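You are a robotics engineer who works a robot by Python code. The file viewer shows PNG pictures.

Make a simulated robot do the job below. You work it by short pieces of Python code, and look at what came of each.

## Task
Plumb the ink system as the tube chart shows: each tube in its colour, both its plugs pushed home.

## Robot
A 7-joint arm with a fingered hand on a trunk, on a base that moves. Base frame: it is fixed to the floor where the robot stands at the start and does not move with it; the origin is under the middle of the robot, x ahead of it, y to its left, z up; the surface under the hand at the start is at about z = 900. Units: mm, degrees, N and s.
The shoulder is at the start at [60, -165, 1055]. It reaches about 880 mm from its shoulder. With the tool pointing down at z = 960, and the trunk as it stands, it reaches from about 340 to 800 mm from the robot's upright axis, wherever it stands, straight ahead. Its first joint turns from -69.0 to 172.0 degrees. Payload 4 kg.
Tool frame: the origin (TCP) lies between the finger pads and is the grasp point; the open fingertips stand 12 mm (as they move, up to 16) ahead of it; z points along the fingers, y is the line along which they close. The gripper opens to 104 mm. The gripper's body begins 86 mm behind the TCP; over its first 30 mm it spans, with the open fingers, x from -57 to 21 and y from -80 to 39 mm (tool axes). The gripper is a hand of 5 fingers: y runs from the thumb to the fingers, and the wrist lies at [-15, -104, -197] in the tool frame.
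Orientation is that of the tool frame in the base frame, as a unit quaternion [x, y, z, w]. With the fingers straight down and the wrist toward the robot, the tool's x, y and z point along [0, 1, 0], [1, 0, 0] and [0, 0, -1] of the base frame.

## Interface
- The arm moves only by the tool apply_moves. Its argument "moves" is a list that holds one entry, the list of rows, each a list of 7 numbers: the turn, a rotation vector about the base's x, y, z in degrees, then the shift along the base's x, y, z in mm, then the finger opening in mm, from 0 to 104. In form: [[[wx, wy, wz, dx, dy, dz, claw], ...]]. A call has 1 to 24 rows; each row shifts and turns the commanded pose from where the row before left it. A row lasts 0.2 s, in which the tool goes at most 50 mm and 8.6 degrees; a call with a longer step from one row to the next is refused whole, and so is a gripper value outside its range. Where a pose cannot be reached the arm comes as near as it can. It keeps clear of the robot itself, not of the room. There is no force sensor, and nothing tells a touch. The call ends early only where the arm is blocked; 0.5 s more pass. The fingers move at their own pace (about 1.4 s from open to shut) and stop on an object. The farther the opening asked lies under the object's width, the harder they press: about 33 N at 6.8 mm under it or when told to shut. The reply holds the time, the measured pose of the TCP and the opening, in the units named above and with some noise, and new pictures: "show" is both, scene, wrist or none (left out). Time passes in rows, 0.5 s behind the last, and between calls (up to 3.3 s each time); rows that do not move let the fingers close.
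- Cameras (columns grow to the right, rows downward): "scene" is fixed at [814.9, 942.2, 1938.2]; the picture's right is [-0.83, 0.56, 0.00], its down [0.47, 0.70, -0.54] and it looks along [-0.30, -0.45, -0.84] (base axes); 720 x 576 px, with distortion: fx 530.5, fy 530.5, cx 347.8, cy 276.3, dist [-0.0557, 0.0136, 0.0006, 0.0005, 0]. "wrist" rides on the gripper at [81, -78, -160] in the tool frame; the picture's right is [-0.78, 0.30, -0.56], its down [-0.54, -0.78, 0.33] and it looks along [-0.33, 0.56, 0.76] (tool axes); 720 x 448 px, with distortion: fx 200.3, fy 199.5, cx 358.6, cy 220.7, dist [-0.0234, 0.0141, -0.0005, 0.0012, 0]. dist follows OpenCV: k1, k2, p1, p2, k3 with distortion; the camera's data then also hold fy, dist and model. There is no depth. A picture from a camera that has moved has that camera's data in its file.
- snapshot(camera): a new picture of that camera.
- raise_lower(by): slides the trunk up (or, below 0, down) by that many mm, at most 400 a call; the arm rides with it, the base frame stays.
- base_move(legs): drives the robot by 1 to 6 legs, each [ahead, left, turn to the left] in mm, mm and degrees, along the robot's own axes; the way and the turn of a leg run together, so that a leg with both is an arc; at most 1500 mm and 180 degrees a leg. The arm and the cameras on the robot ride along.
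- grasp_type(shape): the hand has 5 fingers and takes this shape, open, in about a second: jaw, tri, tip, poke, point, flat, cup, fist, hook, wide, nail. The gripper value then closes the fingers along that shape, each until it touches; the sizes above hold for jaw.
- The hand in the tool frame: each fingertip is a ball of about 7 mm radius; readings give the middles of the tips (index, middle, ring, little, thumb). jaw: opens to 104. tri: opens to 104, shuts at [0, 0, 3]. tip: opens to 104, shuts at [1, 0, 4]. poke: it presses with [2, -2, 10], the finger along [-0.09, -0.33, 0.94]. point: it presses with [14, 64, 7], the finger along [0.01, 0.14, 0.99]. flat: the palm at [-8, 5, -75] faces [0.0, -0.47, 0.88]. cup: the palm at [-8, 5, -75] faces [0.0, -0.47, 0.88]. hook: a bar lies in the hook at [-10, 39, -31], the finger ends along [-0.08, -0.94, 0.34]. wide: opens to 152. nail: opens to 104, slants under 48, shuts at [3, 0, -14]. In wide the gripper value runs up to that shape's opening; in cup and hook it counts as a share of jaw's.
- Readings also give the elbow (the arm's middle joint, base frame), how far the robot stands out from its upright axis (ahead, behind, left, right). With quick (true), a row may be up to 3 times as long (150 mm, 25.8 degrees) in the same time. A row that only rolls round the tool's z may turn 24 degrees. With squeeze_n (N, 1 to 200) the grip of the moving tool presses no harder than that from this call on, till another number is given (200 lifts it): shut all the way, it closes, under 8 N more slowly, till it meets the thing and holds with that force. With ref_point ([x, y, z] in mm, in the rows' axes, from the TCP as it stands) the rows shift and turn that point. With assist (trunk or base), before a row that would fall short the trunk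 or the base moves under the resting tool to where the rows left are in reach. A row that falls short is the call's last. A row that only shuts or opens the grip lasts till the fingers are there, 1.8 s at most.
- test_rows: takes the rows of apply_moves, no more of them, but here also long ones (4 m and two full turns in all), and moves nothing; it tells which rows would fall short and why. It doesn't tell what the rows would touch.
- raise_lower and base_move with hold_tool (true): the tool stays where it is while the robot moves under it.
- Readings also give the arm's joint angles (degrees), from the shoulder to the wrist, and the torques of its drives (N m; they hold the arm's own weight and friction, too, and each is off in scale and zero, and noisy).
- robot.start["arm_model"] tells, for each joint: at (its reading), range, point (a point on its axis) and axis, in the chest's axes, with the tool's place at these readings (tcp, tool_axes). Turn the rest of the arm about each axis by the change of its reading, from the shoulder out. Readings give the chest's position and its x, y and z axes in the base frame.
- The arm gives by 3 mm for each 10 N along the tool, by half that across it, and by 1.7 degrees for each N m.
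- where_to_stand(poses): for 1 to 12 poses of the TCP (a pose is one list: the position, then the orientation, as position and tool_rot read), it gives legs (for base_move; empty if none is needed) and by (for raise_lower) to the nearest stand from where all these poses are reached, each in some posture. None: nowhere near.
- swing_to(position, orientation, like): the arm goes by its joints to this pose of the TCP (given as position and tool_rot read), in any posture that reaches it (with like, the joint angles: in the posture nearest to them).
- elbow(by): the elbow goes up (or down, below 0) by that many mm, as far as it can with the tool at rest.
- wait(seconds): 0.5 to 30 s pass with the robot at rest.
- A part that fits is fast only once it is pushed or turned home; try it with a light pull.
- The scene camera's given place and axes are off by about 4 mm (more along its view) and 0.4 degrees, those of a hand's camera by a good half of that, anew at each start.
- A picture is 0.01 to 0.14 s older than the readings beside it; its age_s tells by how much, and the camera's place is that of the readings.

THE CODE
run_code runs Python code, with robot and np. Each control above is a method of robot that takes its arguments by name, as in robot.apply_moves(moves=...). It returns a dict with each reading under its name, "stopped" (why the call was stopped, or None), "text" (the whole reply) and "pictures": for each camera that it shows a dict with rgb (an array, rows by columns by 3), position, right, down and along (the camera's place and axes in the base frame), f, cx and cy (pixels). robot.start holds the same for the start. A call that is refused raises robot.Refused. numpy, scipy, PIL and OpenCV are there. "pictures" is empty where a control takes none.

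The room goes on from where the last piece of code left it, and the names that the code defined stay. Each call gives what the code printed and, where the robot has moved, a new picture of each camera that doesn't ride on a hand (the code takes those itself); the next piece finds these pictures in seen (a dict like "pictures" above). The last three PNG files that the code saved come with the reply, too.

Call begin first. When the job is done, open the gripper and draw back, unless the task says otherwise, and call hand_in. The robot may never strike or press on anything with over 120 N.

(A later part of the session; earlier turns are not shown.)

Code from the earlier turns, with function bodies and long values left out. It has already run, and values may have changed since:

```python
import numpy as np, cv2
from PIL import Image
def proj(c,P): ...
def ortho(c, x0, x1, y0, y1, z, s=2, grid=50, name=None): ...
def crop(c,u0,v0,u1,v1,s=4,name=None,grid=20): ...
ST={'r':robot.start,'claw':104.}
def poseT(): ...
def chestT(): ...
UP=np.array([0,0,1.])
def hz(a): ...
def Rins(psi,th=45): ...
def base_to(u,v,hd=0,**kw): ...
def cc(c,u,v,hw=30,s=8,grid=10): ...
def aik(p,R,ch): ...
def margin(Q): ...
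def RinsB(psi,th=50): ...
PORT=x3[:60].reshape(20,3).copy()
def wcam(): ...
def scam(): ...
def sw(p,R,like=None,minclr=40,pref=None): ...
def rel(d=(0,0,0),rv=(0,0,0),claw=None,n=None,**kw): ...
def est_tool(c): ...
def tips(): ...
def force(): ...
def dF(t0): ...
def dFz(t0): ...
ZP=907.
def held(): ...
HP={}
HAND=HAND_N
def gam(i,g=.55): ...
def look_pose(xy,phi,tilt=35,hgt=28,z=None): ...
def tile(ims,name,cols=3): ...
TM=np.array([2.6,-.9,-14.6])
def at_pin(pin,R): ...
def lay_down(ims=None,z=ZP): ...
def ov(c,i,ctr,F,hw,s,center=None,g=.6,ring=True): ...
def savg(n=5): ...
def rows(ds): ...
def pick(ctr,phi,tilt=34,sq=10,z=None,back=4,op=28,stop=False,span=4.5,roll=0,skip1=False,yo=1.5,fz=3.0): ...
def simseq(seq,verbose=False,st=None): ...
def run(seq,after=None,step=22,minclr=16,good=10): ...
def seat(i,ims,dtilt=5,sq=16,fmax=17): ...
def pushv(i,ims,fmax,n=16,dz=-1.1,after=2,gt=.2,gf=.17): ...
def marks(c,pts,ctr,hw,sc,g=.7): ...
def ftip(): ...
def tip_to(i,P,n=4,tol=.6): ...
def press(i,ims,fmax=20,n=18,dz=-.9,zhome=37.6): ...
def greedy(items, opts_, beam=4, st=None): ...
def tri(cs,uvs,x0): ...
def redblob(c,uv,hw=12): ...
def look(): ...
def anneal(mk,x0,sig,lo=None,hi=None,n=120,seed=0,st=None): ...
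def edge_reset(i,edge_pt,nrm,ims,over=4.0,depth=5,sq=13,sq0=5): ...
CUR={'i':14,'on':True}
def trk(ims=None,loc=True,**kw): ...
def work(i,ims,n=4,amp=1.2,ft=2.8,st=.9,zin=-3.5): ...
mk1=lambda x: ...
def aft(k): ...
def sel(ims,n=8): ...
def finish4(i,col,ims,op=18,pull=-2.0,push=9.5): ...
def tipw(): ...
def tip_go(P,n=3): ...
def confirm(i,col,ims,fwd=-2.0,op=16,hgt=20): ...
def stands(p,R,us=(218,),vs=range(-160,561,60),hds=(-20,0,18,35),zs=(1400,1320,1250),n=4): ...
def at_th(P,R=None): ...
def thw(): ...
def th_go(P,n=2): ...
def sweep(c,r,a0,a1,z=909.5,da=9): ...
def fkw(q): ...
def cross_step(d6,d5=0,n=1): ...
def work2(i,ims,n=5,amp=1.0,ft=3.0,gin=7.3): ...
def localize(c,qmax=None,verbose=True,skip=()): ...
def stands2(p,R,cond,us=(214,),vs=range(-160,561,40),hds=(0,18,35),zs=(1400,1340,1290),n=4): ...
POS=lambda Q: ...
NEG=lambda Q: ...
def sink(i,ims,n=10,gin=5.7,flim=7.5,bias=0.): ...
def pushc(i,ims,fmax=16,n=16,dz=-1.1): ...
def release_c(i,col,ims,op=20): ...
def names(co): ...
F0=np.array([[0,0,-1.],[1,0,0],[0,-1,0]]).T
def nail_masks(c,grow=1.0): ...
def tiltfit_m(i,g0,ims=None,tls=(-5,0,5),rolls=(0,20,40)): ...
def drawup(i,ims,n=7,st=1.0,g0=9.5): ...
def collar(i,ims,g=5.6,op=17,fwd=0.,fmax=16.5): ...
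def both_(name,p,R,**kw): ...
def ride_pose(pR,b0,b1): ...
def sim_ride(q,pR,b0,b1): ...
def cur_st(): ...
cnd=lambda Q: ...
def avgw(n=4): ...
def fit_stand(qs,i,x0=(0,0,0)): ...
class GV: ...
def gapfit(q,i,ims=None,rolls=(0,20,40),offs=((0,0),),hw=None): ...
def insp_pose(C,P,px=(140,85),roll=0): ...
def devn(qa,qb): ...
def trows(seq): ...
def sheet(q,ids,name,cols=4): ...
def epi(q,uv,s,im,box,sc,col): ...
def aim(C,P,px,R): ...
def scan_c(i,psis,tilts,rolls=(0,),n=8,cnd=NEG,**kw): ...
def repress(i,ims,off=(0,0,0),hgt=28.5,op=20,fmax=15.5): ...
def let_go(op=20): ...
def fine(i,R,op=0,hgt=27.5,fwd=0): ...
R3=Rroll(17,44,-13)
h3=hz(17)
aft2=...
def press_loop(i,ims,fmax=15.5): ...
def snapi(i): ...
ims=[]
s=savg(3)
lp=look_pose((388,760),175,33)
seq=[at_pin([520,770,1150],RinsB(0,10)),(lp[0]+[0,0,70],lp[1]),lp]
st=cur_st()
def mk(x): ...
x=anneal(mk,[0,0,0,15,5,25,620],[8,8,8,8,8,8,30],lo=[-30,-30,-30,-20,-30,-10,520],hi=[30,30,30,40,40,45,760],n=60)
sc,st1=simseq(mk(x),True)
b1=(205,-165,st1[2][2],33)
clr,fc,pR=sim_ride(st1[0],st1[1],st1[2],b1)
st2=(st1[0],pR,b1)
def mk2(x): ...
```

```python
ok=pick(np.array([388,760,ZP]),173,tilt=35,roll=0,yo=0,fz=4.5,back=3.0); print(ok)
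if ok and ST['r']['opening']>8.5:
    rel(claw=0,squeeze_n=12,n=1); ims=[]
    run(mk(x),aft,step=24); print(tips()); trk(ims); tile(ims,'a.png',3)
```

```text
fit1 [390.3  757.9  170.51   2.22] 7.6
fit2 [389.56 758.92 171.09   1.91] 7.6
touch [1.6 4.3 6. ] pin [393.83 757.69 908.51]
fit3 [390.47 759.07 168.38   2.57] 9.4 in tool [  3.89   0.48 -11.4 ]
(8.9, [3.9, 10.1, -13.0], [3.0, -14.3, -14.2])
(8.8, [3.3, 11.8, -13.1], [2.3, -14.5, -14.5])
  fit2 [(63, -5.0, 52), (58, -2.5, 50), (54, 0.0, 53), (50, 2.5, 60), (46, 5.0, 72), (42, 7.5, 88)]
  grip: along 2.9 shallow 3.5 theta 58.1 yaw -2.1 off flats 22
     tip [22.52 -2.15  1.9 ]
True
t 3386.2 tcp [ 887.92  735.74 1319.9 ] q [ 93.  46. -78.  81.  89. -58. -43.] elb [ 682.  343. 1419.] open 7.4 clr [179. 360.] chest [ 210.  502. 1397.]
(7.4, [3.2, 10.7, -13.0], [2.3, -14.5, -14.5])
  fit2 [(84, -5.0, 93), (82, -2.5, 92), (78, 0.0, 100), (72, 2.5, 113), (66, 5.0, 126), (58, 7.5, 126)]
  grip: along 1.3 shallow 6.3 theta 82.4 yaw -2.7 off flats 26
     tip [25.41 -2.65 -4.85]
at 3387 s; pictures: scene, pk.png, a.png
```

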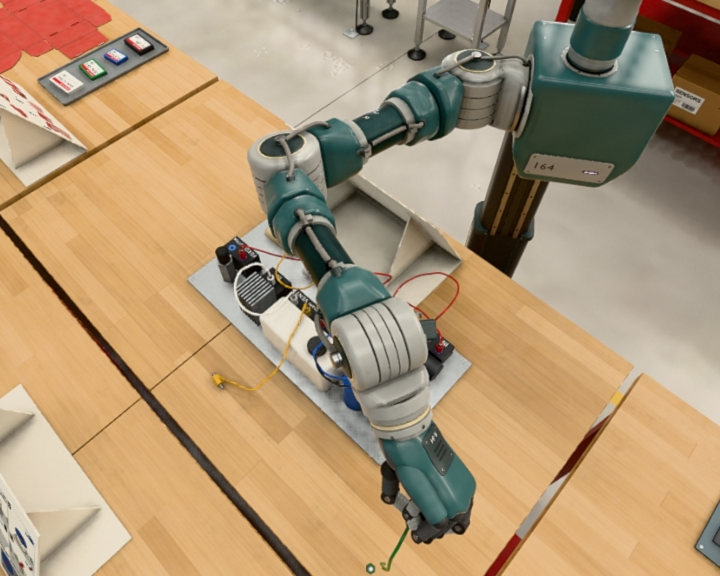

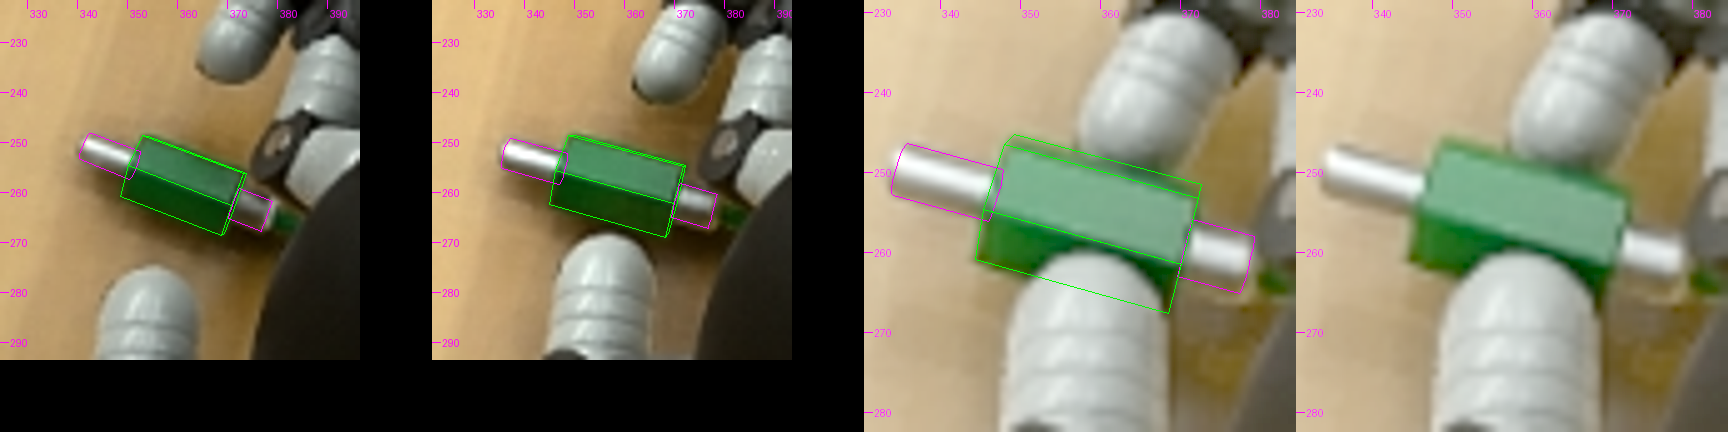

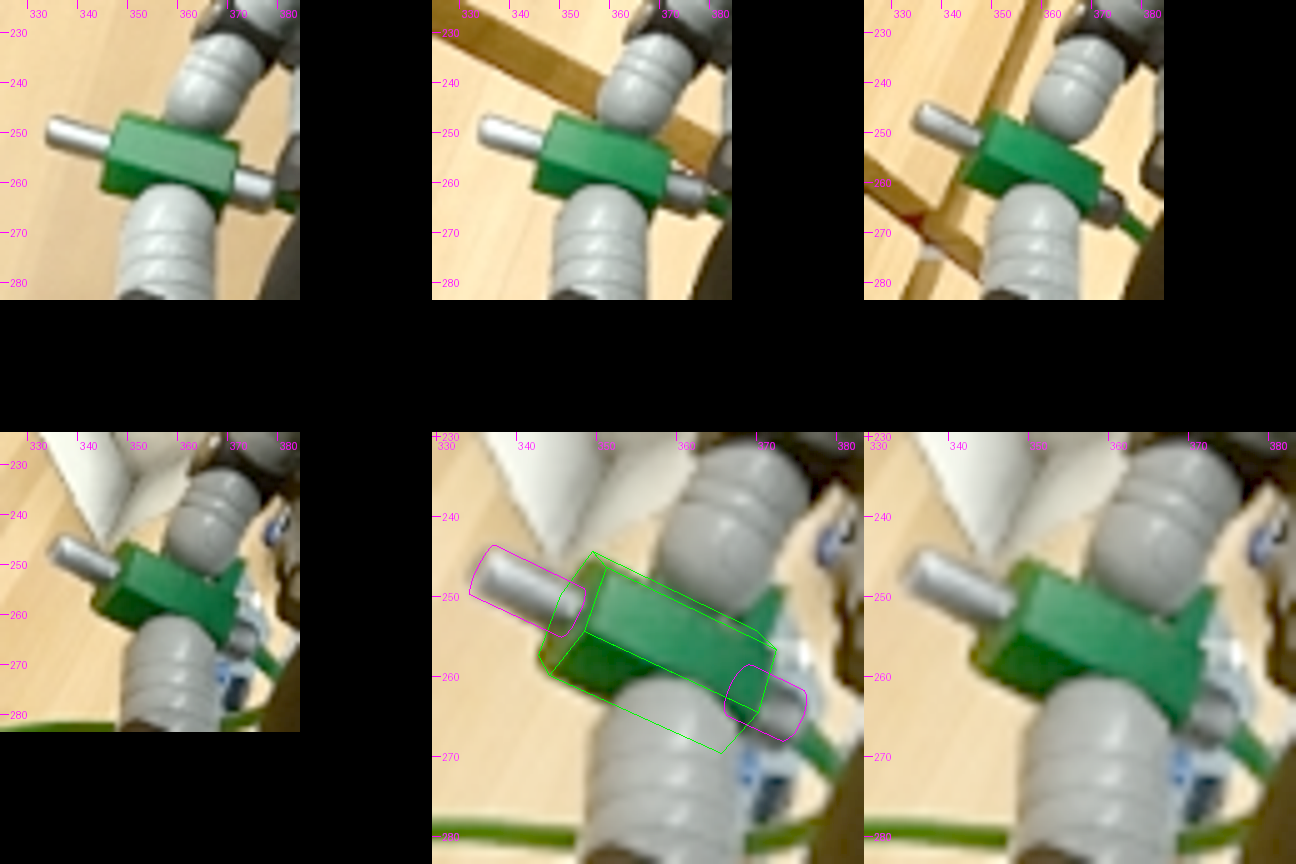

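```python
seq0=[at_pin([850,700,1345],RinsB(10,8))]; sc,st1=simseq(seq0,True)
b1=(200,-160,st1[2][2],33); clr,fc,pR=sim_ride(st1[0],st1[1],st1[2],b1); print(clr,fc,pR[0])
seq2=[at_pin([800,-100,1335],RinsB(5,5)),at_pin([765,-175,1320],RinsB(5,5)),at_pin([765,-178,1262],RinsB(5,5)),at_pin([700,-140,1160],RinsB(2,0)),at_pin([610,-120,1020],RinsB(0,-8)),at_pin([580,-115,940],Rins(180,14))]
sc2=simseq(seq2,True,st=(st1[0],pR,b1))[0]
ims=[]; sims=[]
def aft2(k):
    ims.append(gam(cc(wcam(),355,254,30,5),.7)); sims.append(crop(scam(),0,100,300,400,1)); print(tips()); return held()
if sc>12 and sc2>12 and clr>80:
    if run(seq0,aft,step=22):
        print(base_to(200,-160,33),tips())
        if held(): run(seq2,aft2,step=22)
    tile(ims+sims,'a.png',7)
```

```text
[ 850.  700. 1345.] q[ 95.  44. -75.  69. 106. -76. -44.] clr 181 fing 354 marg 39 j6 64 err 0.0 score 23.5
182.88418098318851 333.12080457216103 [ 846.79   36.55 1330.89]
   [ 800. -100. 1335.] q[ 93.  68. -73.  91. 111. -77. -39.] clr 327 fing 347 marg 38 j6 76 err 0.0 score 23.5
   [ 765. -175. 1320.] q[ 91.  82. -73. 101. 115. -77. -43.] clr 327 fing 360 marg 38 j6 77 err 0.0 score 23.5
   [ 765. -178. 1262.] q[ 85.  84. -77. 104. 114. -68. -47.] clr 327 fing 328 marg 40 j6 68 err 0.0 score 23.5
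   [ 700. -140. 1160.] q[ 76.  84. -85. 115. 106. -51. -37.] clr 272 fing 222 marg 29 j6 51 err 0.0 score 23.4
   [ 610. -120. 1020.] q[ 61.  78. -97. 118.  92. -30. -27.] clr 186 fing 112 marg 25 j6 30 err 0.0 score 23.3
   [ 580. -115.  940.] q[  53.   69. -100.  109.  100.  -22.  -36.] clr 103 fing 32 marg 29 j6 22 err 0.0 score 23.3
t 3391.4 tcp [ 851.96  701.31 1330.8 ] q [ 95.  45. -74.  71. 105. -76. -42.] elb [ 682.  346. 1426.] open 7.4 clr [182. 353.] chest [ 210.  502. 1398.]
(np.float64(203.95527635515987), np.float64(-156.4396536907774), 32.8) (7.4, [3.2, 10.7, -13.0], [2.3, -14.5, -14.5])
(7.4, [3.2, 10.7, -13.0], [2.3, -14.5, -14.5])
(7.4, [3.2, 10.7, -13.0], [2.3, -14.5, -14.5])
(7.4, [3.2, 10.7, -13.0], [2.3, -14.5, -14.5])
(7.4, [3.2, 10.7, -13.0], [2.3, -14.5, -14.5])
(7.8, [2.6, 10.5, -13.7], [2.3, -14.5, -14.5])
(7.8, [2.6, 10.5, -13.7], [2.3, -14.5, -14.5])
t 3408.4 tcp [ 576.54 -113.12  924.2 ] q [ 51.  69. -99. 110.  96. -22. -33.] elb [ 601. -470. 1308.] open 7.8 clr [102.  32.] chest [ 207. -161. 1399.]
at 3408 s; pictures: scene, a.png
```

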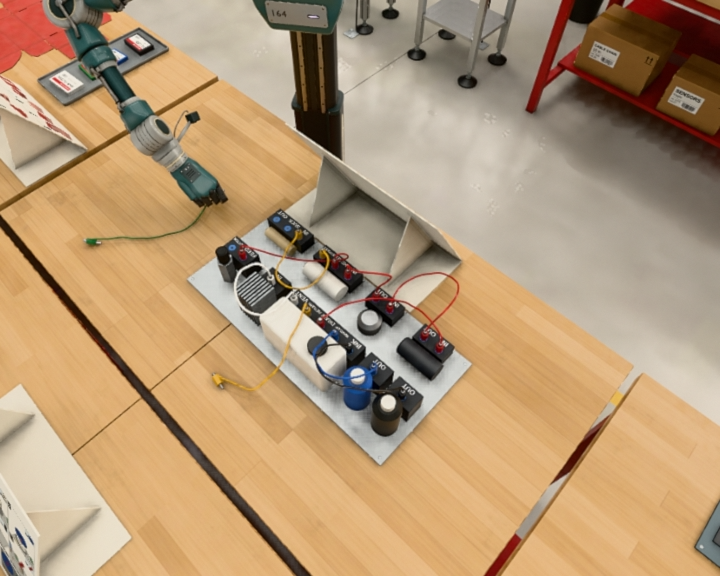

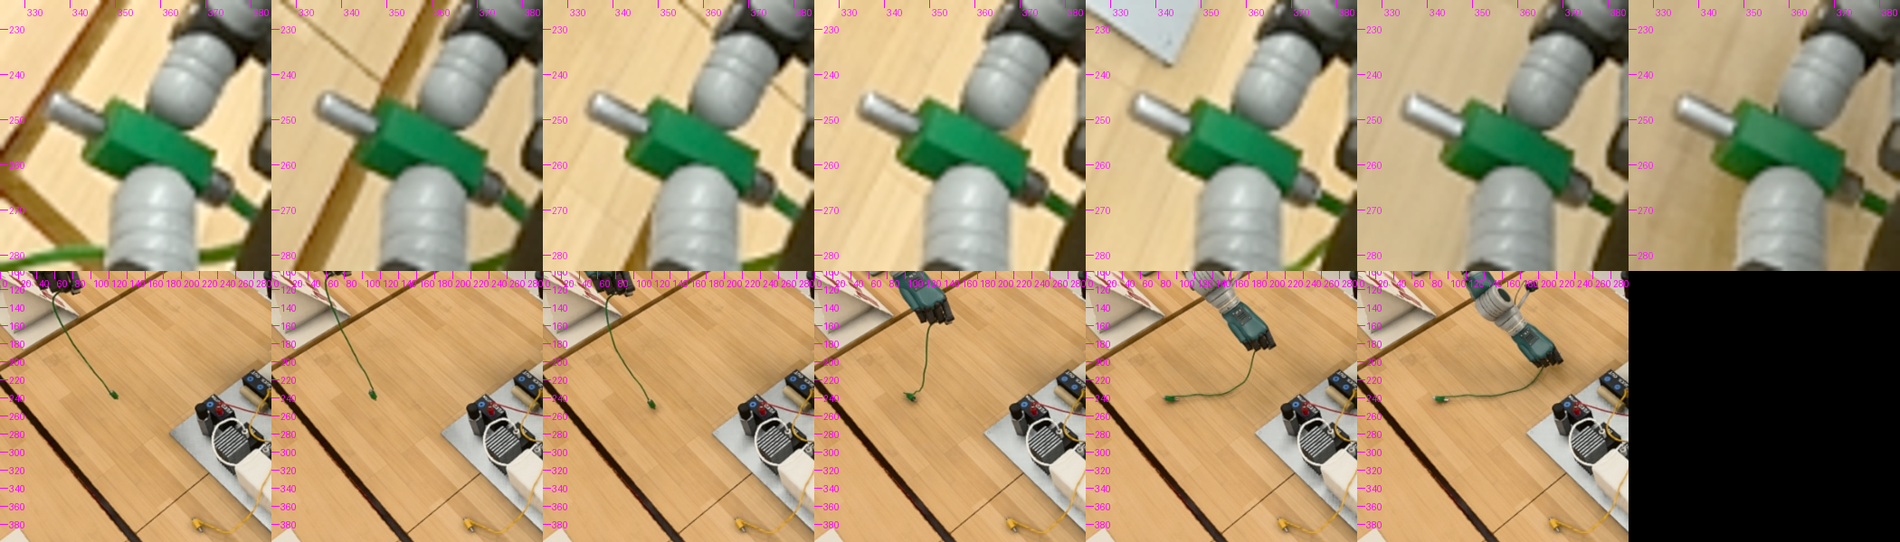

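```python
ims=[]; ctr,ph=lay_down(ims); print(ctr,ph); tile(ims,'a.png')
s=savg(3); ortho(s,500,1000,-350,120,907,s=2.2,grid=50,name='or.png')
```

```text
down at [ 578.3 -113.6  911.3] 3.5
[ 572.4  -114.55 -171.94    2.86] 7.848352331845959
[ 572.4  -114.55  907.  ] -171.9390770384336
at 3417 s; pictures: scene, a.png, or.png
```

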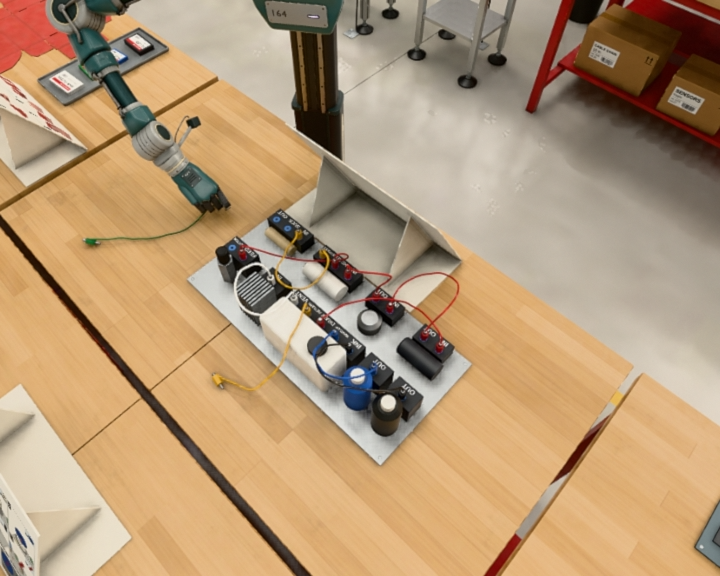

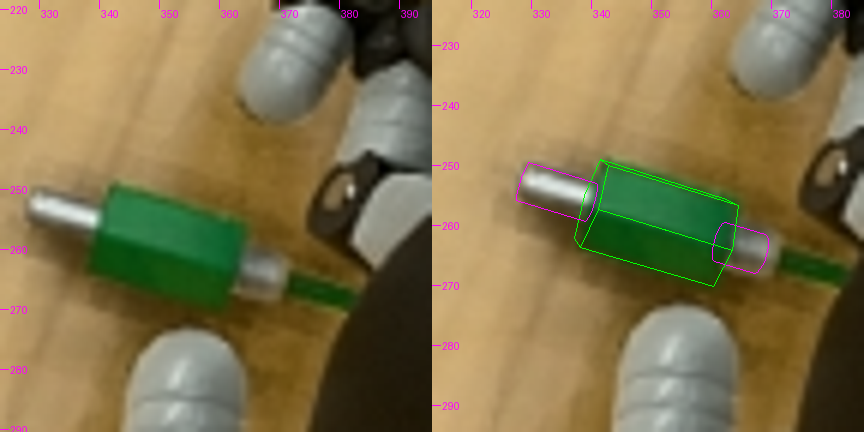

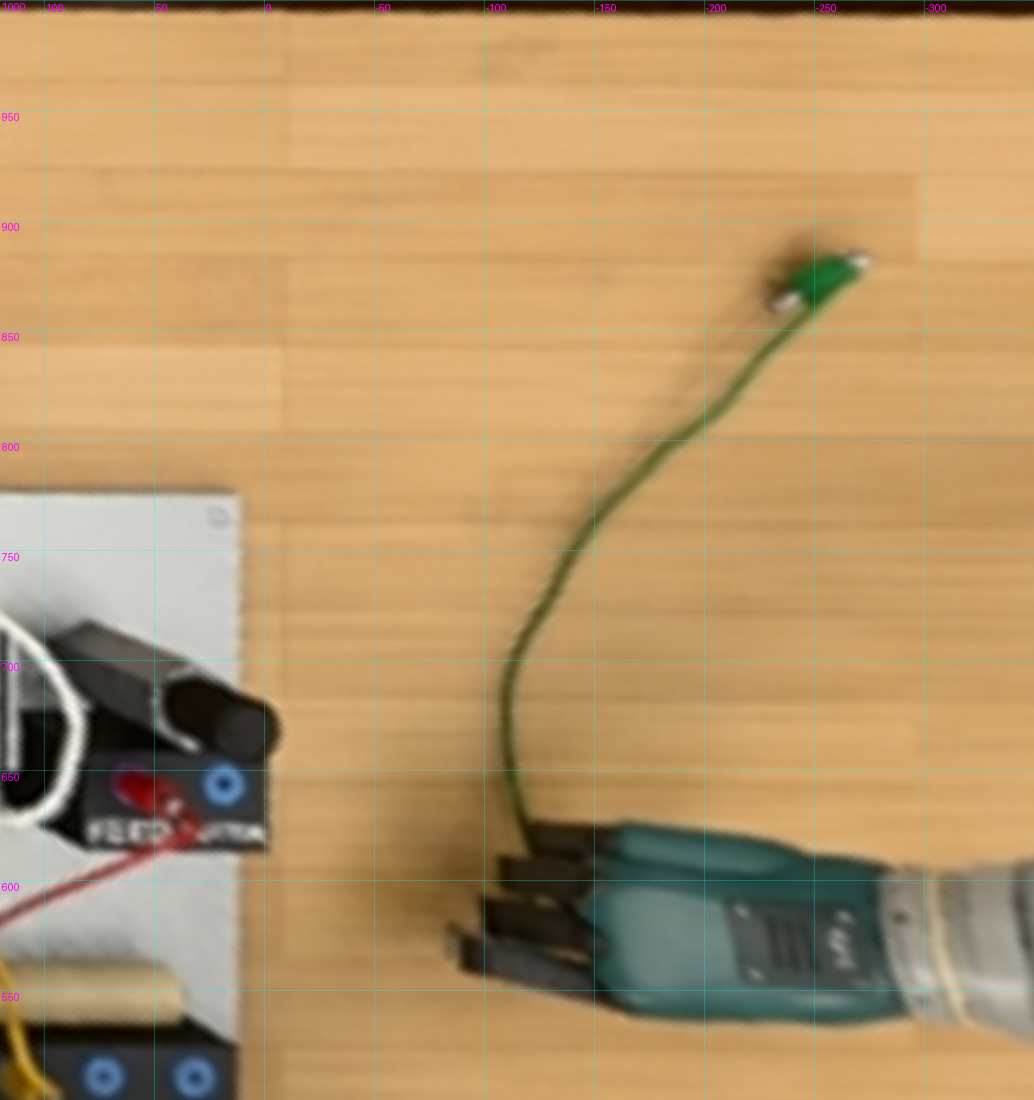

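```python
p_,R_=poseT(); seq=[(p_+[0,0,60],R_),at_pin([640,-100,1170],RinsB(10,20)),('b',110,-70,35,1400)]
if simseq(seq,True)[0]>12: run(seq,step=24)
ch=chestT(); q0=np.array(ST['r']['joint angles']); o=[]
for pin in ([640,-100,1170],[680,-60,1200],[620,-150,1150]):
  for R in (RinsB(55,37),RinsB(40,10),RinsB(30,-15),Rins(-172,33),RinsB(60,0)):
    p,R=at_pin(pin,R); Q,E=aik(p,R,ch); k=POS(Q)&(Q[:,4]<0)
    if not k.any(): continue
    Q=Q[k]; j=(np.minimum(margin(Q),30)-.02*np.abs(Q-q0).sum(1)).argmax(); o.append((devn(q0,Q[j]),pin,p,R,Q[j])); print(pin,Q[j].round(),np.round(o[-1][0]))
```

```text
[ 580. -115.  986.] q[ 54.  74. -96. 115.  97. -27. -30.] clr 119 fing 49 marg 29 j6 24 err 0.0 score 23.3
   [ 640. -100. 1170.] q[ 73.  86. -84. 137.  72. -42. -18.] clr 177 fing 105 marg 7 j6 28 err 0.0 score 9.7
   ('b', 110, -70, 35, 1400) q[ 73.  98. -85. 120. 105. -41. -59.] clr 189 fing 0 marg 6 j6 39 err 0.0 score 8.6
[640, -100, 1170] [ 83.  87. -97. 126. -59.  41.  73.] [100.   0. -21.  89.]
[640, -100, 1170] [ 90.  78. -98. 121. -65.  56. 112.] [121.   0.  16.  89.]
[640, -100, 1170] [ 83.  69. -92. 108. -56.  70. 128.] [146.   0.  36.  89.]
[640, -100, 1170] [  87.   71. -101.  104.  -45.   65.  142.] [143.   0.  18.  89.]
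[640, -100, 1170] [ 88.  67. -96. 109. -56.  75.  98.] [151.   0.  48.  89.]
[680, -60, 1200] [ 81.  79. -88. 118. -59.  46.  79.] [94.  0. 15. 89.]
[680, -60, 1200] [ 88.  69. -90. 111. -63.  61. 114.] [110.   0.  46.  89.]
[680, -60, 1200] [ 93.  61. -99.  97. -50.  72. 126.] [131.   0.  60.  89.]
[680, -60, 1200] [  96.   62. -107.   94.  -39.   67.  141.] [131.   0.  45.  89.]
[680, -60, 1200] [  96.   58. -101.   97.  -51.   78.   96.] [134.   0.  72.  89.]
[620, -150, 1150] [ 58.  97. -79. 129. -52.  39.  60.] [110.   0. -64.  89.]
[620, -150, 1150] [ 64.  87. -76. 126. -67.  56. 106.] [142.   0. -13.  89.]
[620, -150, 1150] [ 74.  78. -85. 114. -59.  70. 124.] [169.   0.   9.  89.]
[620, -150, 1150] [ 79.  80. -96. 109. -47.  65. 138.] [161.   0. -10.  89.]
[620, -150, 1150] [ 84.  76. -95. 115. -59.  75.  95.] [175.   0.  21.  89.]
at 3417 s; pictures: none, as the robot has not moved
```

```python
seq=[(p_+[0,0,60],R_),at_pin([700,-80,1170],RinsB(15,25)),('b',130,-90,35,1400)]
if simseq(seq,True)[0]>12 and run(seq,step=24):
    q0=np.array(ST['r']['joint angles']); p,R=at_pin([680,-70,1190],RinsB(45,15)); Q,E=aik(p,R,chestT()); Q=Q[POS(Q)&(Q[:,4]<0)]; j=(np.minimum(margin(Q),30)-.02*np.abs(Q-q0).sum(1)).argmax(); print(Q[j].round(),np.round(devn(q0,Q[j])))
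    ok=sw(p,R,like=Q[j],minclr=80)
    lp=look_pose((572.4,-114.5),-172,34); seq=[('b',70,-60,35,1400),(lp[0]+[20,0,100],lp[1]),lp]; print(simseq(seq,True)[0])
```

```text
[ 580. -115.  986.] q[ 54.  74. -96. 115.  97. -27. -30.] clr 119 fing 49 marg 29 j6 24 err 0.0 score 23.3
   [ 700.  -80. 1170.] q[ 74.  81. -84. 126.  80. -40. -34.] clr 172 fing 100 marg 18 j6 28 err 0.0 score 23.1
   ('b', 130, -90, 35, 1400) q[ 73.  89. -84. 113. 104. -40. -65.] clr 232 fing 0 marg 17 j6 38 err 0.0 score 22.0
t 3424.3 tcp [ 705.56  -74.82 1156.5 ] q [ 70.  89. -80. 114. 102. -40. -62.] elb [ 487. -457. 1396.] open 35.9 clr [228. 189.] chest [ 132.  -93. 1402.]
[ 82.  79. -86.  99. -56.  69.  87.] [200.   0.  42. 299.]
swing to [ 82.  79. -86.  99. -56.  69.  87.] clr [201. 189.]
t 3429.2 tcp [ 684.62  -65.24 1177.2 ] q [  97.   79. -100.  100.  -53.   69.   88.] elb [ 531. -413. 1391.] open 36.0 clr [205. 213.] chest [ 132.  -95. 1386.]
   ('b', 70, -60, 35, 1400) q[  95.   75. -101.   83.  -49.   75.   75.] clr 206 fing 0 marg 40 j6 70 err 0.2 score 23.3
   [ 599. -127. 1035.] q[  76.   69. -113.   69.  -31.   75.  104.] clr 179 fing 128 marg 34 j6 74 err 0.0 score 23.4
   [ 579. -127.  935.] q[  62.   61. -113.   59.  -24.   69.   93.] clr 79 fing 28 marg 33 j6 69 err 0.0 score 23.4
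23.808911081832026
at 3429 s; pictures: scene
```

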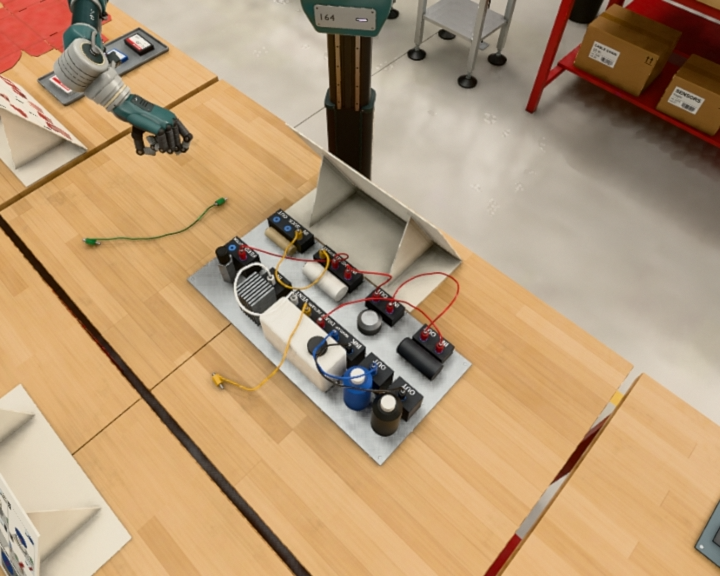

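```python
kw=dict(us=(60,130),vs=(-30,60,140),hds=(35,),zs=(1400,))
scan_c(14,(70,80,90,100),(35,42,50),cnd=lambda Q:POS(Q)&(Q[:,4]<0),n=5,**kw)
R14=RinsB(85,42); h14=hz(85); print((HAND[12:,:3]@R14.T+PORT[14]+28*UP-R14@TM).round())
seq=[('b',70,60,35,1400),at_pin([600,150,1200],R14),at_pin(PORT[14]-18*h14+[10,0,140],R14),at_pin(PORT[14]-18*h14+[0,0,70],R14),at_pin(PORT[14]-16*h14+[0,0,40],R14)]
print(simseq(seq,True)[0])
```

```text
16.7 80 35 0 [0, -1, 20, 41, 41, 30, 17, 40, 54, 50, 67, 52, 20, 33, 33, 47, 45] 58.0 63.0
   s 50 (130, 60, 35, 1400) [ 58.  44. -92.  90. -60.  42.  50.] clr 97
16.7 90 35 0 [0, -1, 20, 41, 37, 30, 17, 40, 54, 50, 67, 52, 20, 35, 36, 49, 45] 59.0 67.0
   s 48 (130, 60, 35, 1400) [ 57.  41. -88.  85. -60.  54.  42.] clr 93
16.7 100 35 0 [0, -1, 20, 38, 34, 30, 17, 40, 54, 50, 67, 52, 20, 35, 38, 53, 45] 52.0 69.0
   s 44 (130, 60, 35, 1400) [ 61.  38. -93.  79. -55.  61.  33.] clr 85
16.7 70 35 0 [0, -1, 20, 41, 43, 30, 17, 40, 54, 50, 67, 52, 20, 29, 30, 45, 45] 57.0 56.0
   s 54 (130, -30, 35, 1400) [ 61.  33. -95.  83. -65.  33.  66.] clr 105
16.6 70 42 0 [0, -1, 20, 40, 42, 30, 17, 40, 55, 51, 67, 51, 20, 26, 26, 40, 41] 51.0 58.0
   s 52 (130, -30, 35, 1400) [ 60.  35. -96.  85. -58.  26.  55.] clr 101
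[[ 563.  287.  974.]
 [ 561.  272.  996.]
 [ 559.  264. 1004.]
 [ 561.  250. 1025.]
 [ 524.  259. 1037.]
 [ 548.  243. 1052.]
 [ 576.  224. 1070.]
 [ 599.  202. 1093.]
 [ 621.  178. 1116.]
 [ 592.  134. 1025.]
 [ 599.  122. 1030.]
 [ 596.  157. 1052.]]
   ('b', 70, 60, 35, 1400) q[  95.   86. -101.   79.  -49.   85.   64.] clr 206 fing 0 marg 30 j6 70 err 0.2 score 23.2
   [ 600.  150. 1200.] q[ 90.  70. -99.  91. -36.  74.  34.] clr 111 fing 181 marg 31 j6 74 err 0.0 score 23.4
   [ 537.  278. 1081.] q[  78.   52. -103.   90.  -38.   52.   33.] clr 56 fing 108 marg 44 j6 52 err 0.0 score 23.3
   [ 527.  278. 1011.] q[  70.   48. -103.   84.  -37.   48.   26.] clr 68 fing 40 marg 44 j6 48 err 0.0 score 23.4
   [527. 280. 981.] q[  66.   45. -102.   80.  -36.   48.   22.] clr 67 fing 13 marg 45 j6 48 err 0.0 score 23.4
23.705370194931408
at 3429 s; pictures: none, as the robot has not moved
```

```python
CUR.update(i=14,col='red'); rel(claw=20,n=1); ims=[]
def aft2(k):
    if k>0: ims.append(crop(scam(),260,190,420,350,3))
    return True
run(seq,aft2,step=18,good=15,minclr=30); rel(); q=avgw(4); tile(ims,'b.png',4)
Image.fromarray(q['rgb']).resize((1440,896),Image.BICUBIC).save('c.png'); tile([ov(q,14,PORT[14]+11.5*UP,F0,30,10,g=.6),gam(cc(q,*proj(q,PORT[14]+11*UP),30,10),.6)]+[i_.resize((600,600)) for i_ in sheet(q,[14,15,16],None)],'a.png',3); print(tips())
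```

```text
t 3446.9 tcp [526.96 291.33 971.  ] q [ 63.  46. -97.  82. -42.  48.  26.] elb [ 533. -104. 1286.] open 20.0 clr [68. 15.] chest [  80.   55. 1402.]
(20.0, [3.1, 17.4, -14.4], [1.8, -18.3, -15.4])
at 3447 s; pictures: scene, b.png, c.png, a.png
```

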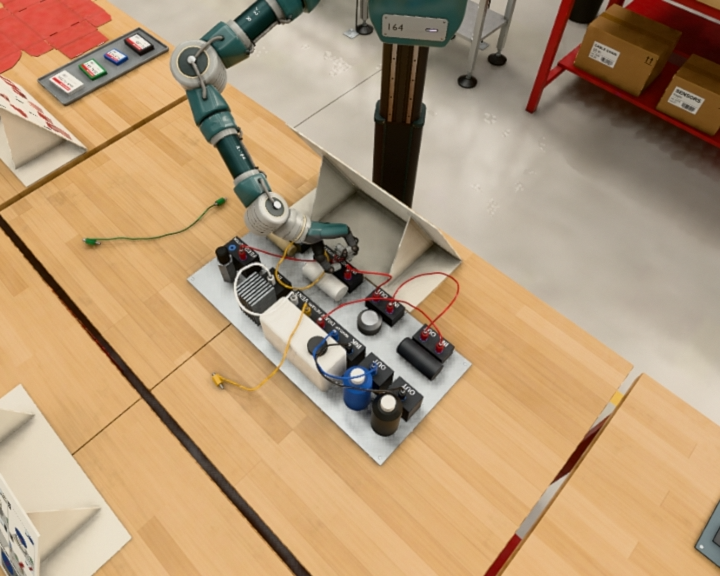

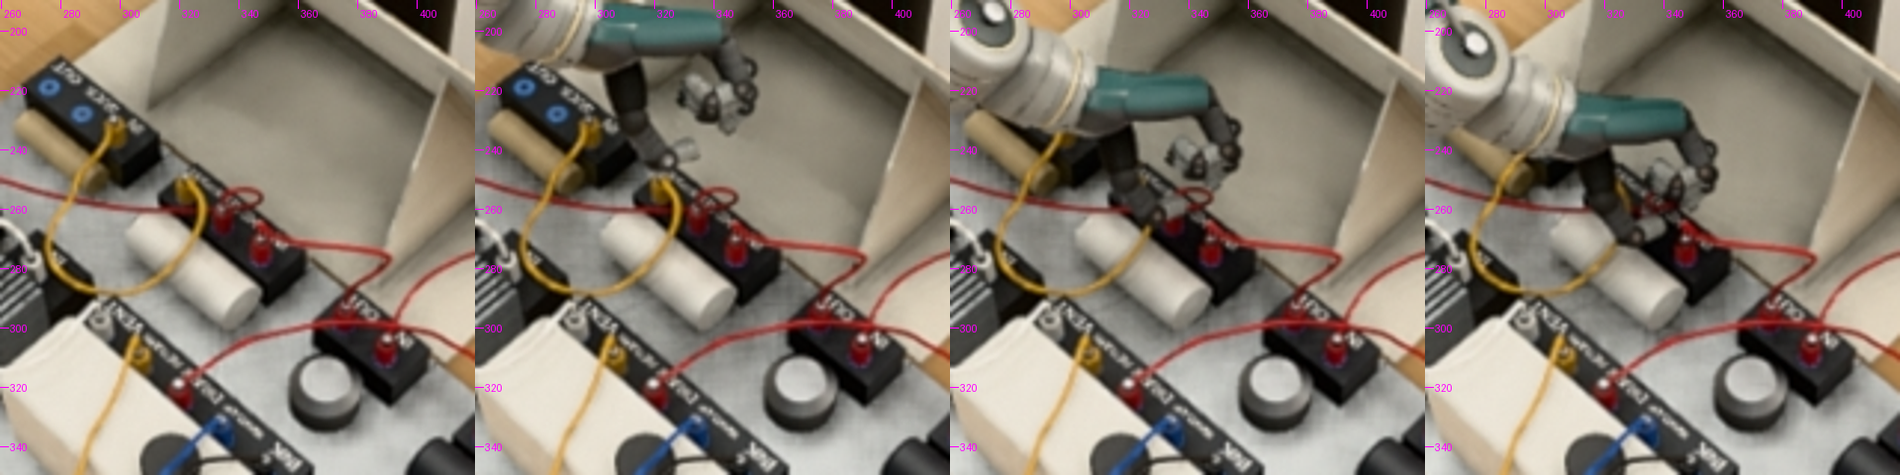

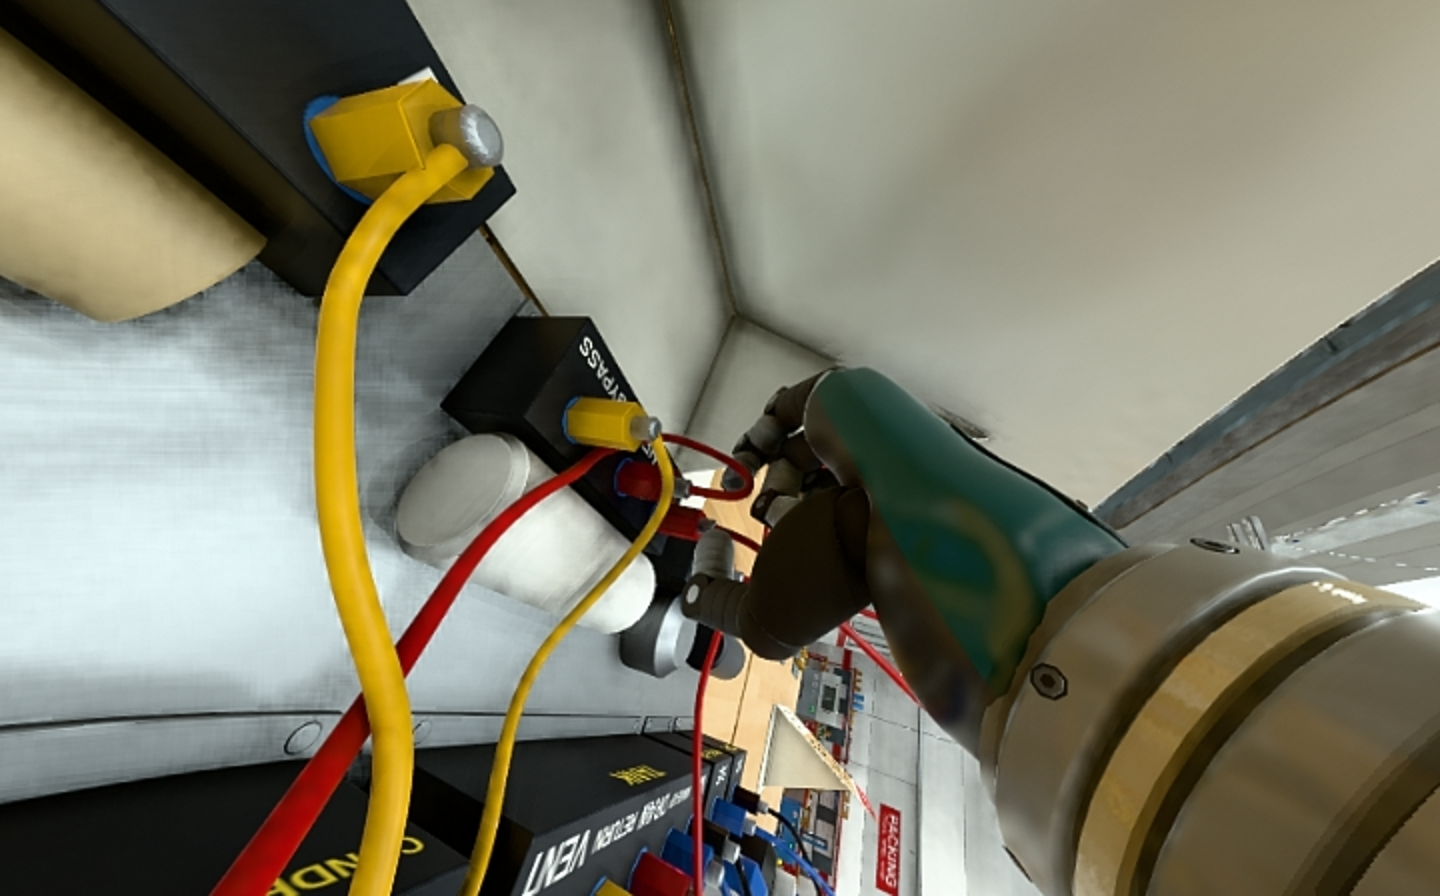

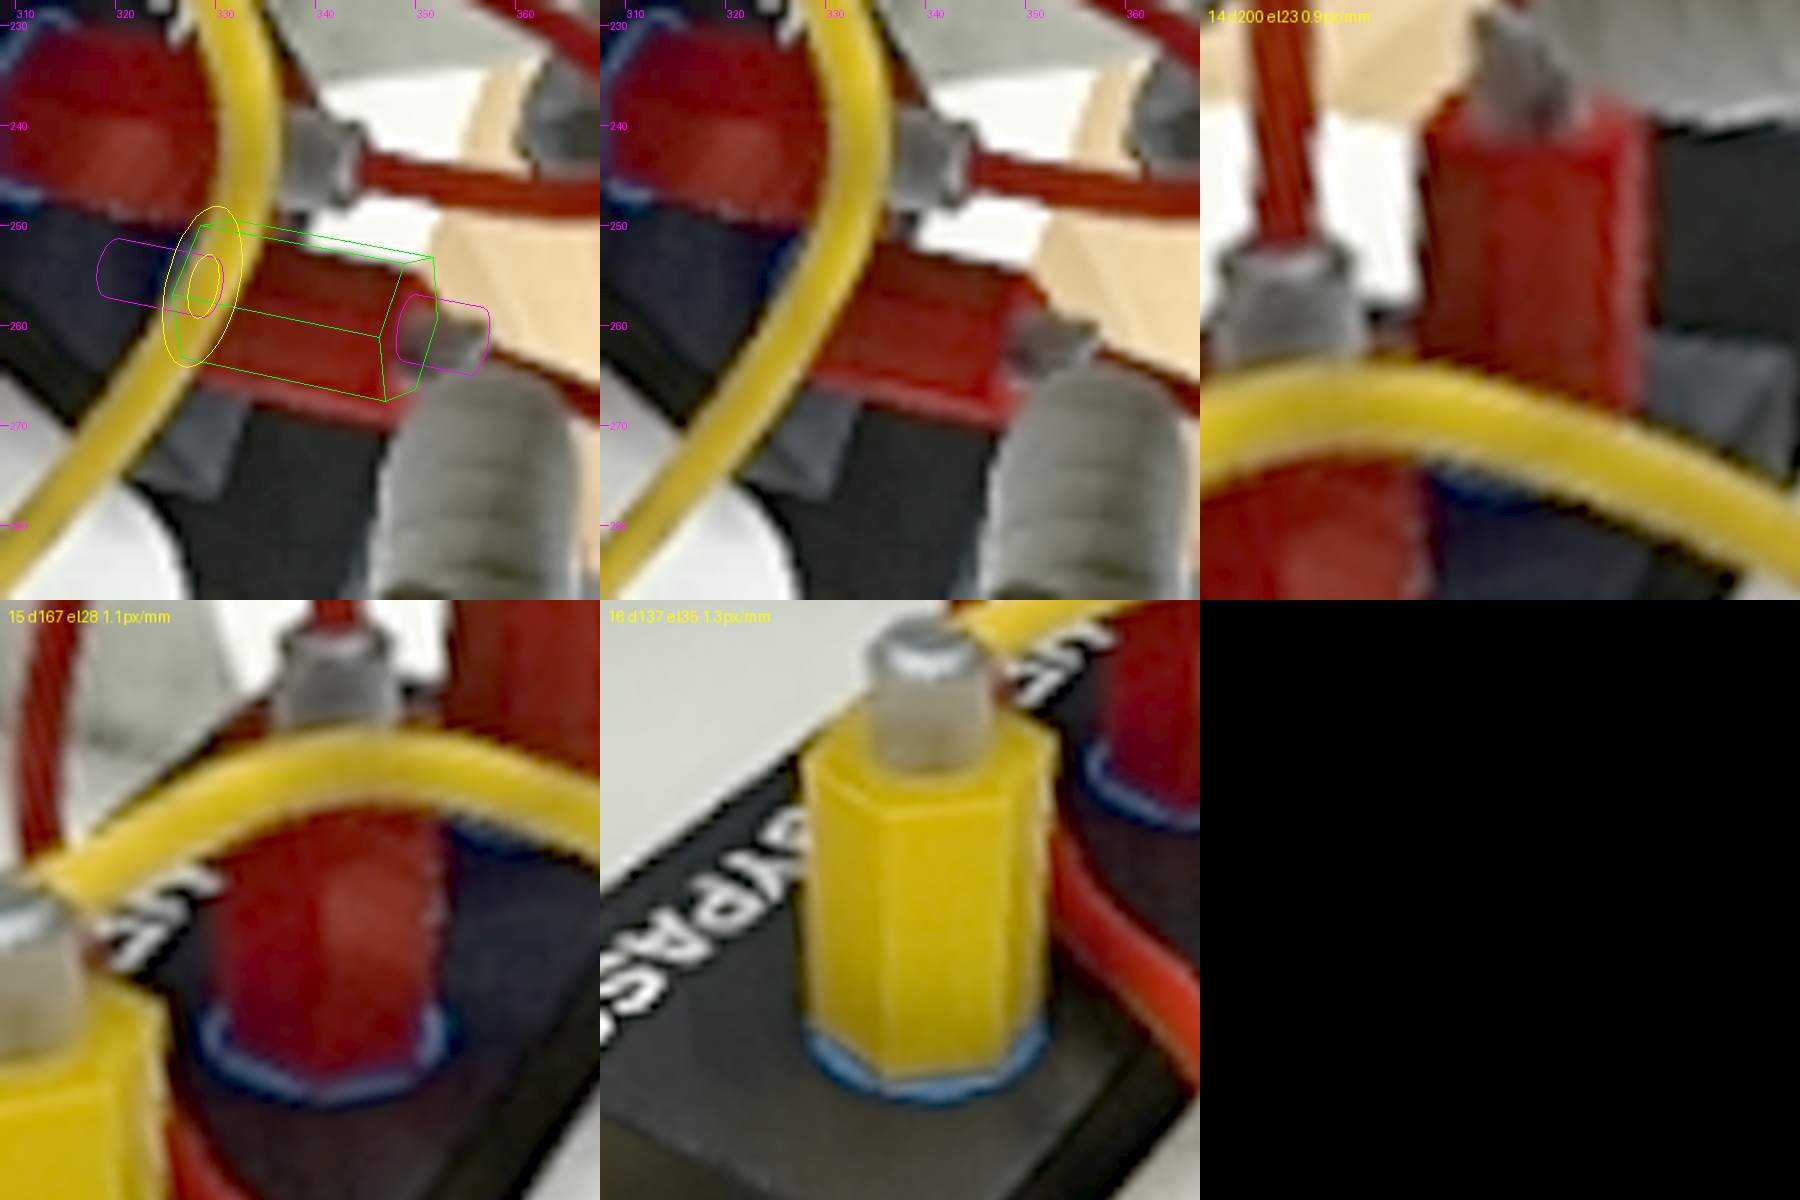

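```python
ims=[]; i=14; tg=PORT[14]+np.array([2.1,0,28.8]); p,R=est_tool(avgw(3)); rel(tg+[0,0,1.5]-(p+R@TM)); rel(); p,R=est_tool(avgw(3)); e=tg-(p+R@TM); print(e); rel(e); rel()
qa=avgw(); ims.append(ov(qa,i,PORT[i]+11*UP,F0,22,9,g=.5)); HP['t0']=t0=force()[0]
rel(claw=0,squeeze_n=10); rel(n=2); snapi(14)
if 3.5<ST['r']['opening']<8.2:
    for k in range(11):
        F=dF(t0); m=np.clip(F*.05,-.25,.25); rel([m[0],m[1],-1.2]); snapi(14)
        if dFz(t0)>15.5 or ST['r']['fingertips'][0][0]>7.5: break
tile(sel(ims,8),'a.png',4)
```

```text
[ 1.49  1.26 -2.66]
0.4 [-0.9 -0.8  1.1] [ 2.5 -0.  28.6] (9.6, [2.6, 12.2, -14.1], [3.4, -10.3, -15.5])
at 3452 s; pictures: scene, a.png
```

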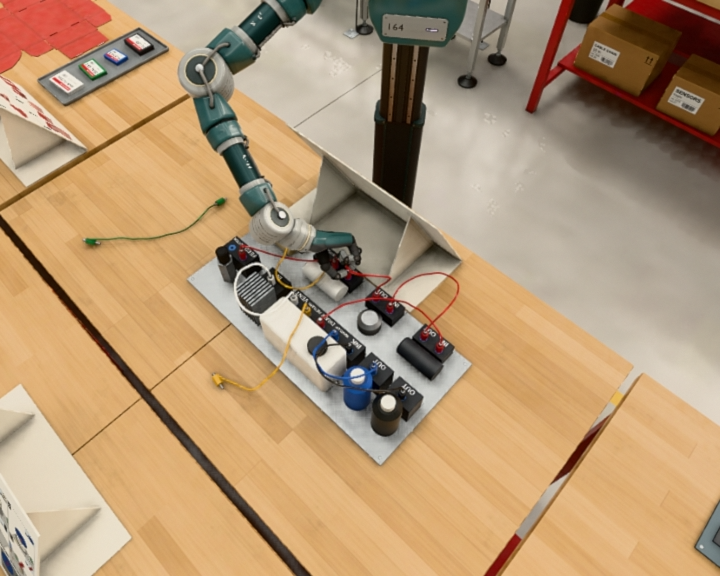

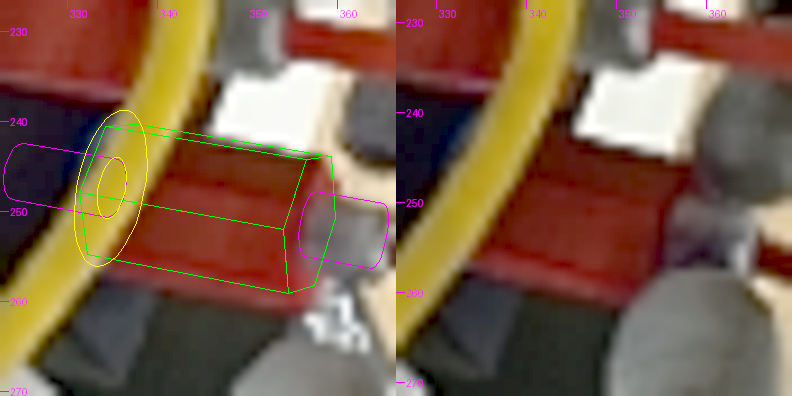

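```python
ims=[]; s=savg(6); ims.append(ov(s,14,PORT[14]+11*UP,None,14,14,center=PORT[14]+22*UP,g=.6))
rel(claw=18,n=2); rel(1.2*h14+[-.8,0,2.0]); rel(); HP['t0']=t0=force()[0]; rel(claw=0,squeeze_n=10); rel(n=2); snapi(14)
s=savg(6); ims.append(ov(s,14,PORT[14]+11*UP,None,14,14,center=PORT[14]+22*UP,g=.6))
if 3.5<ST['r']['opening']<8.2:
    for k in range(11):
        F=dF(t0); m=np.clip(F*.05,-.25,.25); rel([m[0],m[1],-1.2]); snapi(14)
        if dFz(t0)>15.5 or ST['r']['fingertips'][0][0]>7.5: break
tile(ims[:3]+sel(ims[3:],5),'a.png',4)
```

```text
3.0 [-1.4  2.9  0.9] [ 1.4  2.3 29.8] (5.5, [3.4, 9.1, -12.7], [2.2, -11.1, -15.1])
5.7 [-1.2  1.2  4.8] [ 1.6  2.3 29.8] (5.4, [3.4, 9.1, -12.7], [3.1, -9.4, -13.8])
7.0 [-1.9  1.3  6.2] [ 1.5  2.6 29.9] (6.5, [3.6, 10.3, -12.2], [3.1, -9.4, -13.8])
9.7 [-2.3  1.7  8.5] [ 2.6  2.3 30.2] (6.6, [3.6, 10.2, -14.0], [3.1, -9.4, -13.8])
11.9 [-2.   3.3  9.5] [ 1.6  3.3 28.7] (6.8, [3.6, 10.2, -14.0], [1.1, -9.6, -14.9])
12.2 [-2.8  1.7 11.1] [ 1.   3.3 28.8] (6.9, [3.6, 10.2, -14.0], [1.1, -9.6, -14.9])
14.8 [-2.6  1.7 13.7] [ 1.1  3.6 28.6] (7.1, [3.6, 10.2, -14.0], [1.1, -9.6, -14.9])
16.5 [-2.1  2.2 15. ] [ 1.3  4.6 28.3] (7.1, [4.3, 10.1, -14.8], [1.1, -9.6, -14.9])
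at 3461 s; pictures: scene, a.png
```

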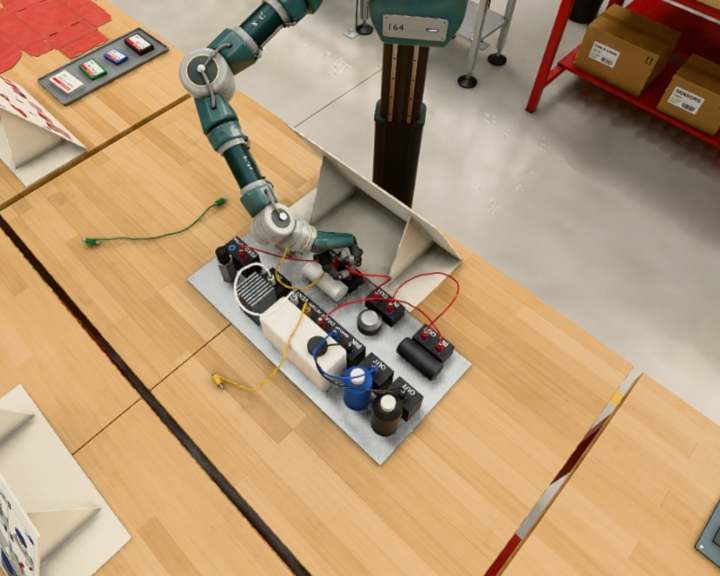

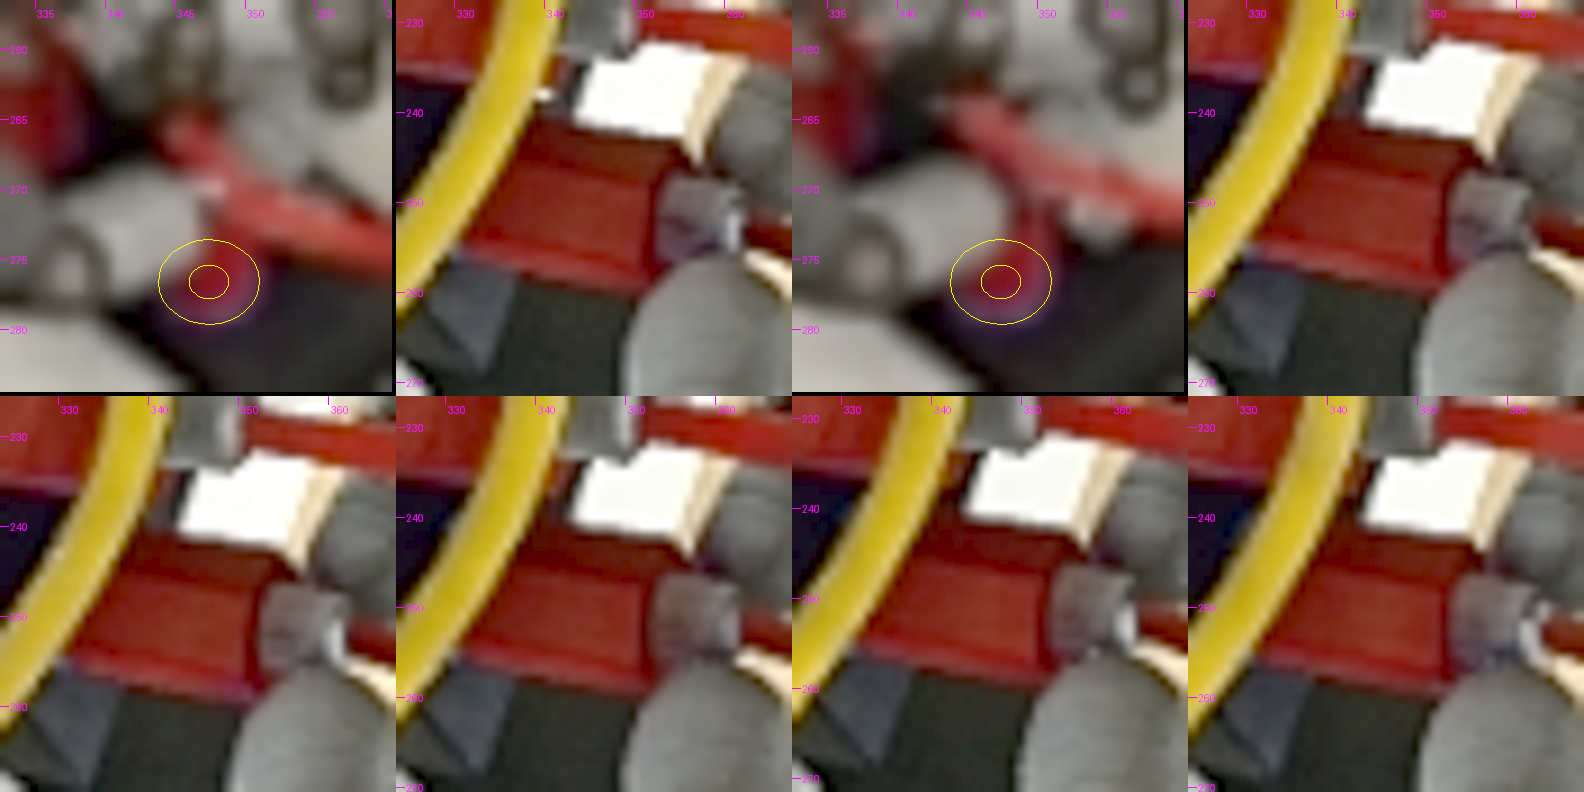

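```python
ims=[]; rel(-1.2*h14); a=np.arange(9)*np.pi/4; Pc=np.vstack([[0,0,0],np.c_[1.2*np.cos(a),1.2*np.sin(a),0*a],[0,0,0]]); rows(list(np.diff(Pc,axis=0))); snapi(14)
f=dFz(t0)
for k in range(8):
    if f<4: break
    rel([0,0,2.0]); f=dFz(t0)
rel(claw=18,n=2); rel([0,0,2]); snapi(14); rel(-16*h14+[0,0,10]); rel([5,0,40]); rel([30,-10,0]); rel(); q=avgw(5); ims+=sheet(q,[13,14,15],None)
rel([0,0,-20]); rel(); q=avgw(5); ims+=sheet(q,[13,14,15],None); tile(ims,'a.png',4)
```

```text
16.3 [-3.1  3.9 13.6] [ 1.5  4.3 28.3] (6.6, [4.3, 10.1, -14.8], [1.1, -9.6, -14.9])
0.5 [0.1 0.2 0.4] [ 1.7  1.  31.2] (19.1, [3.1, 17.4, -13.9], [2.9, -17.3, -15.3])
at 3472 s; pictures: scene, a.png
```

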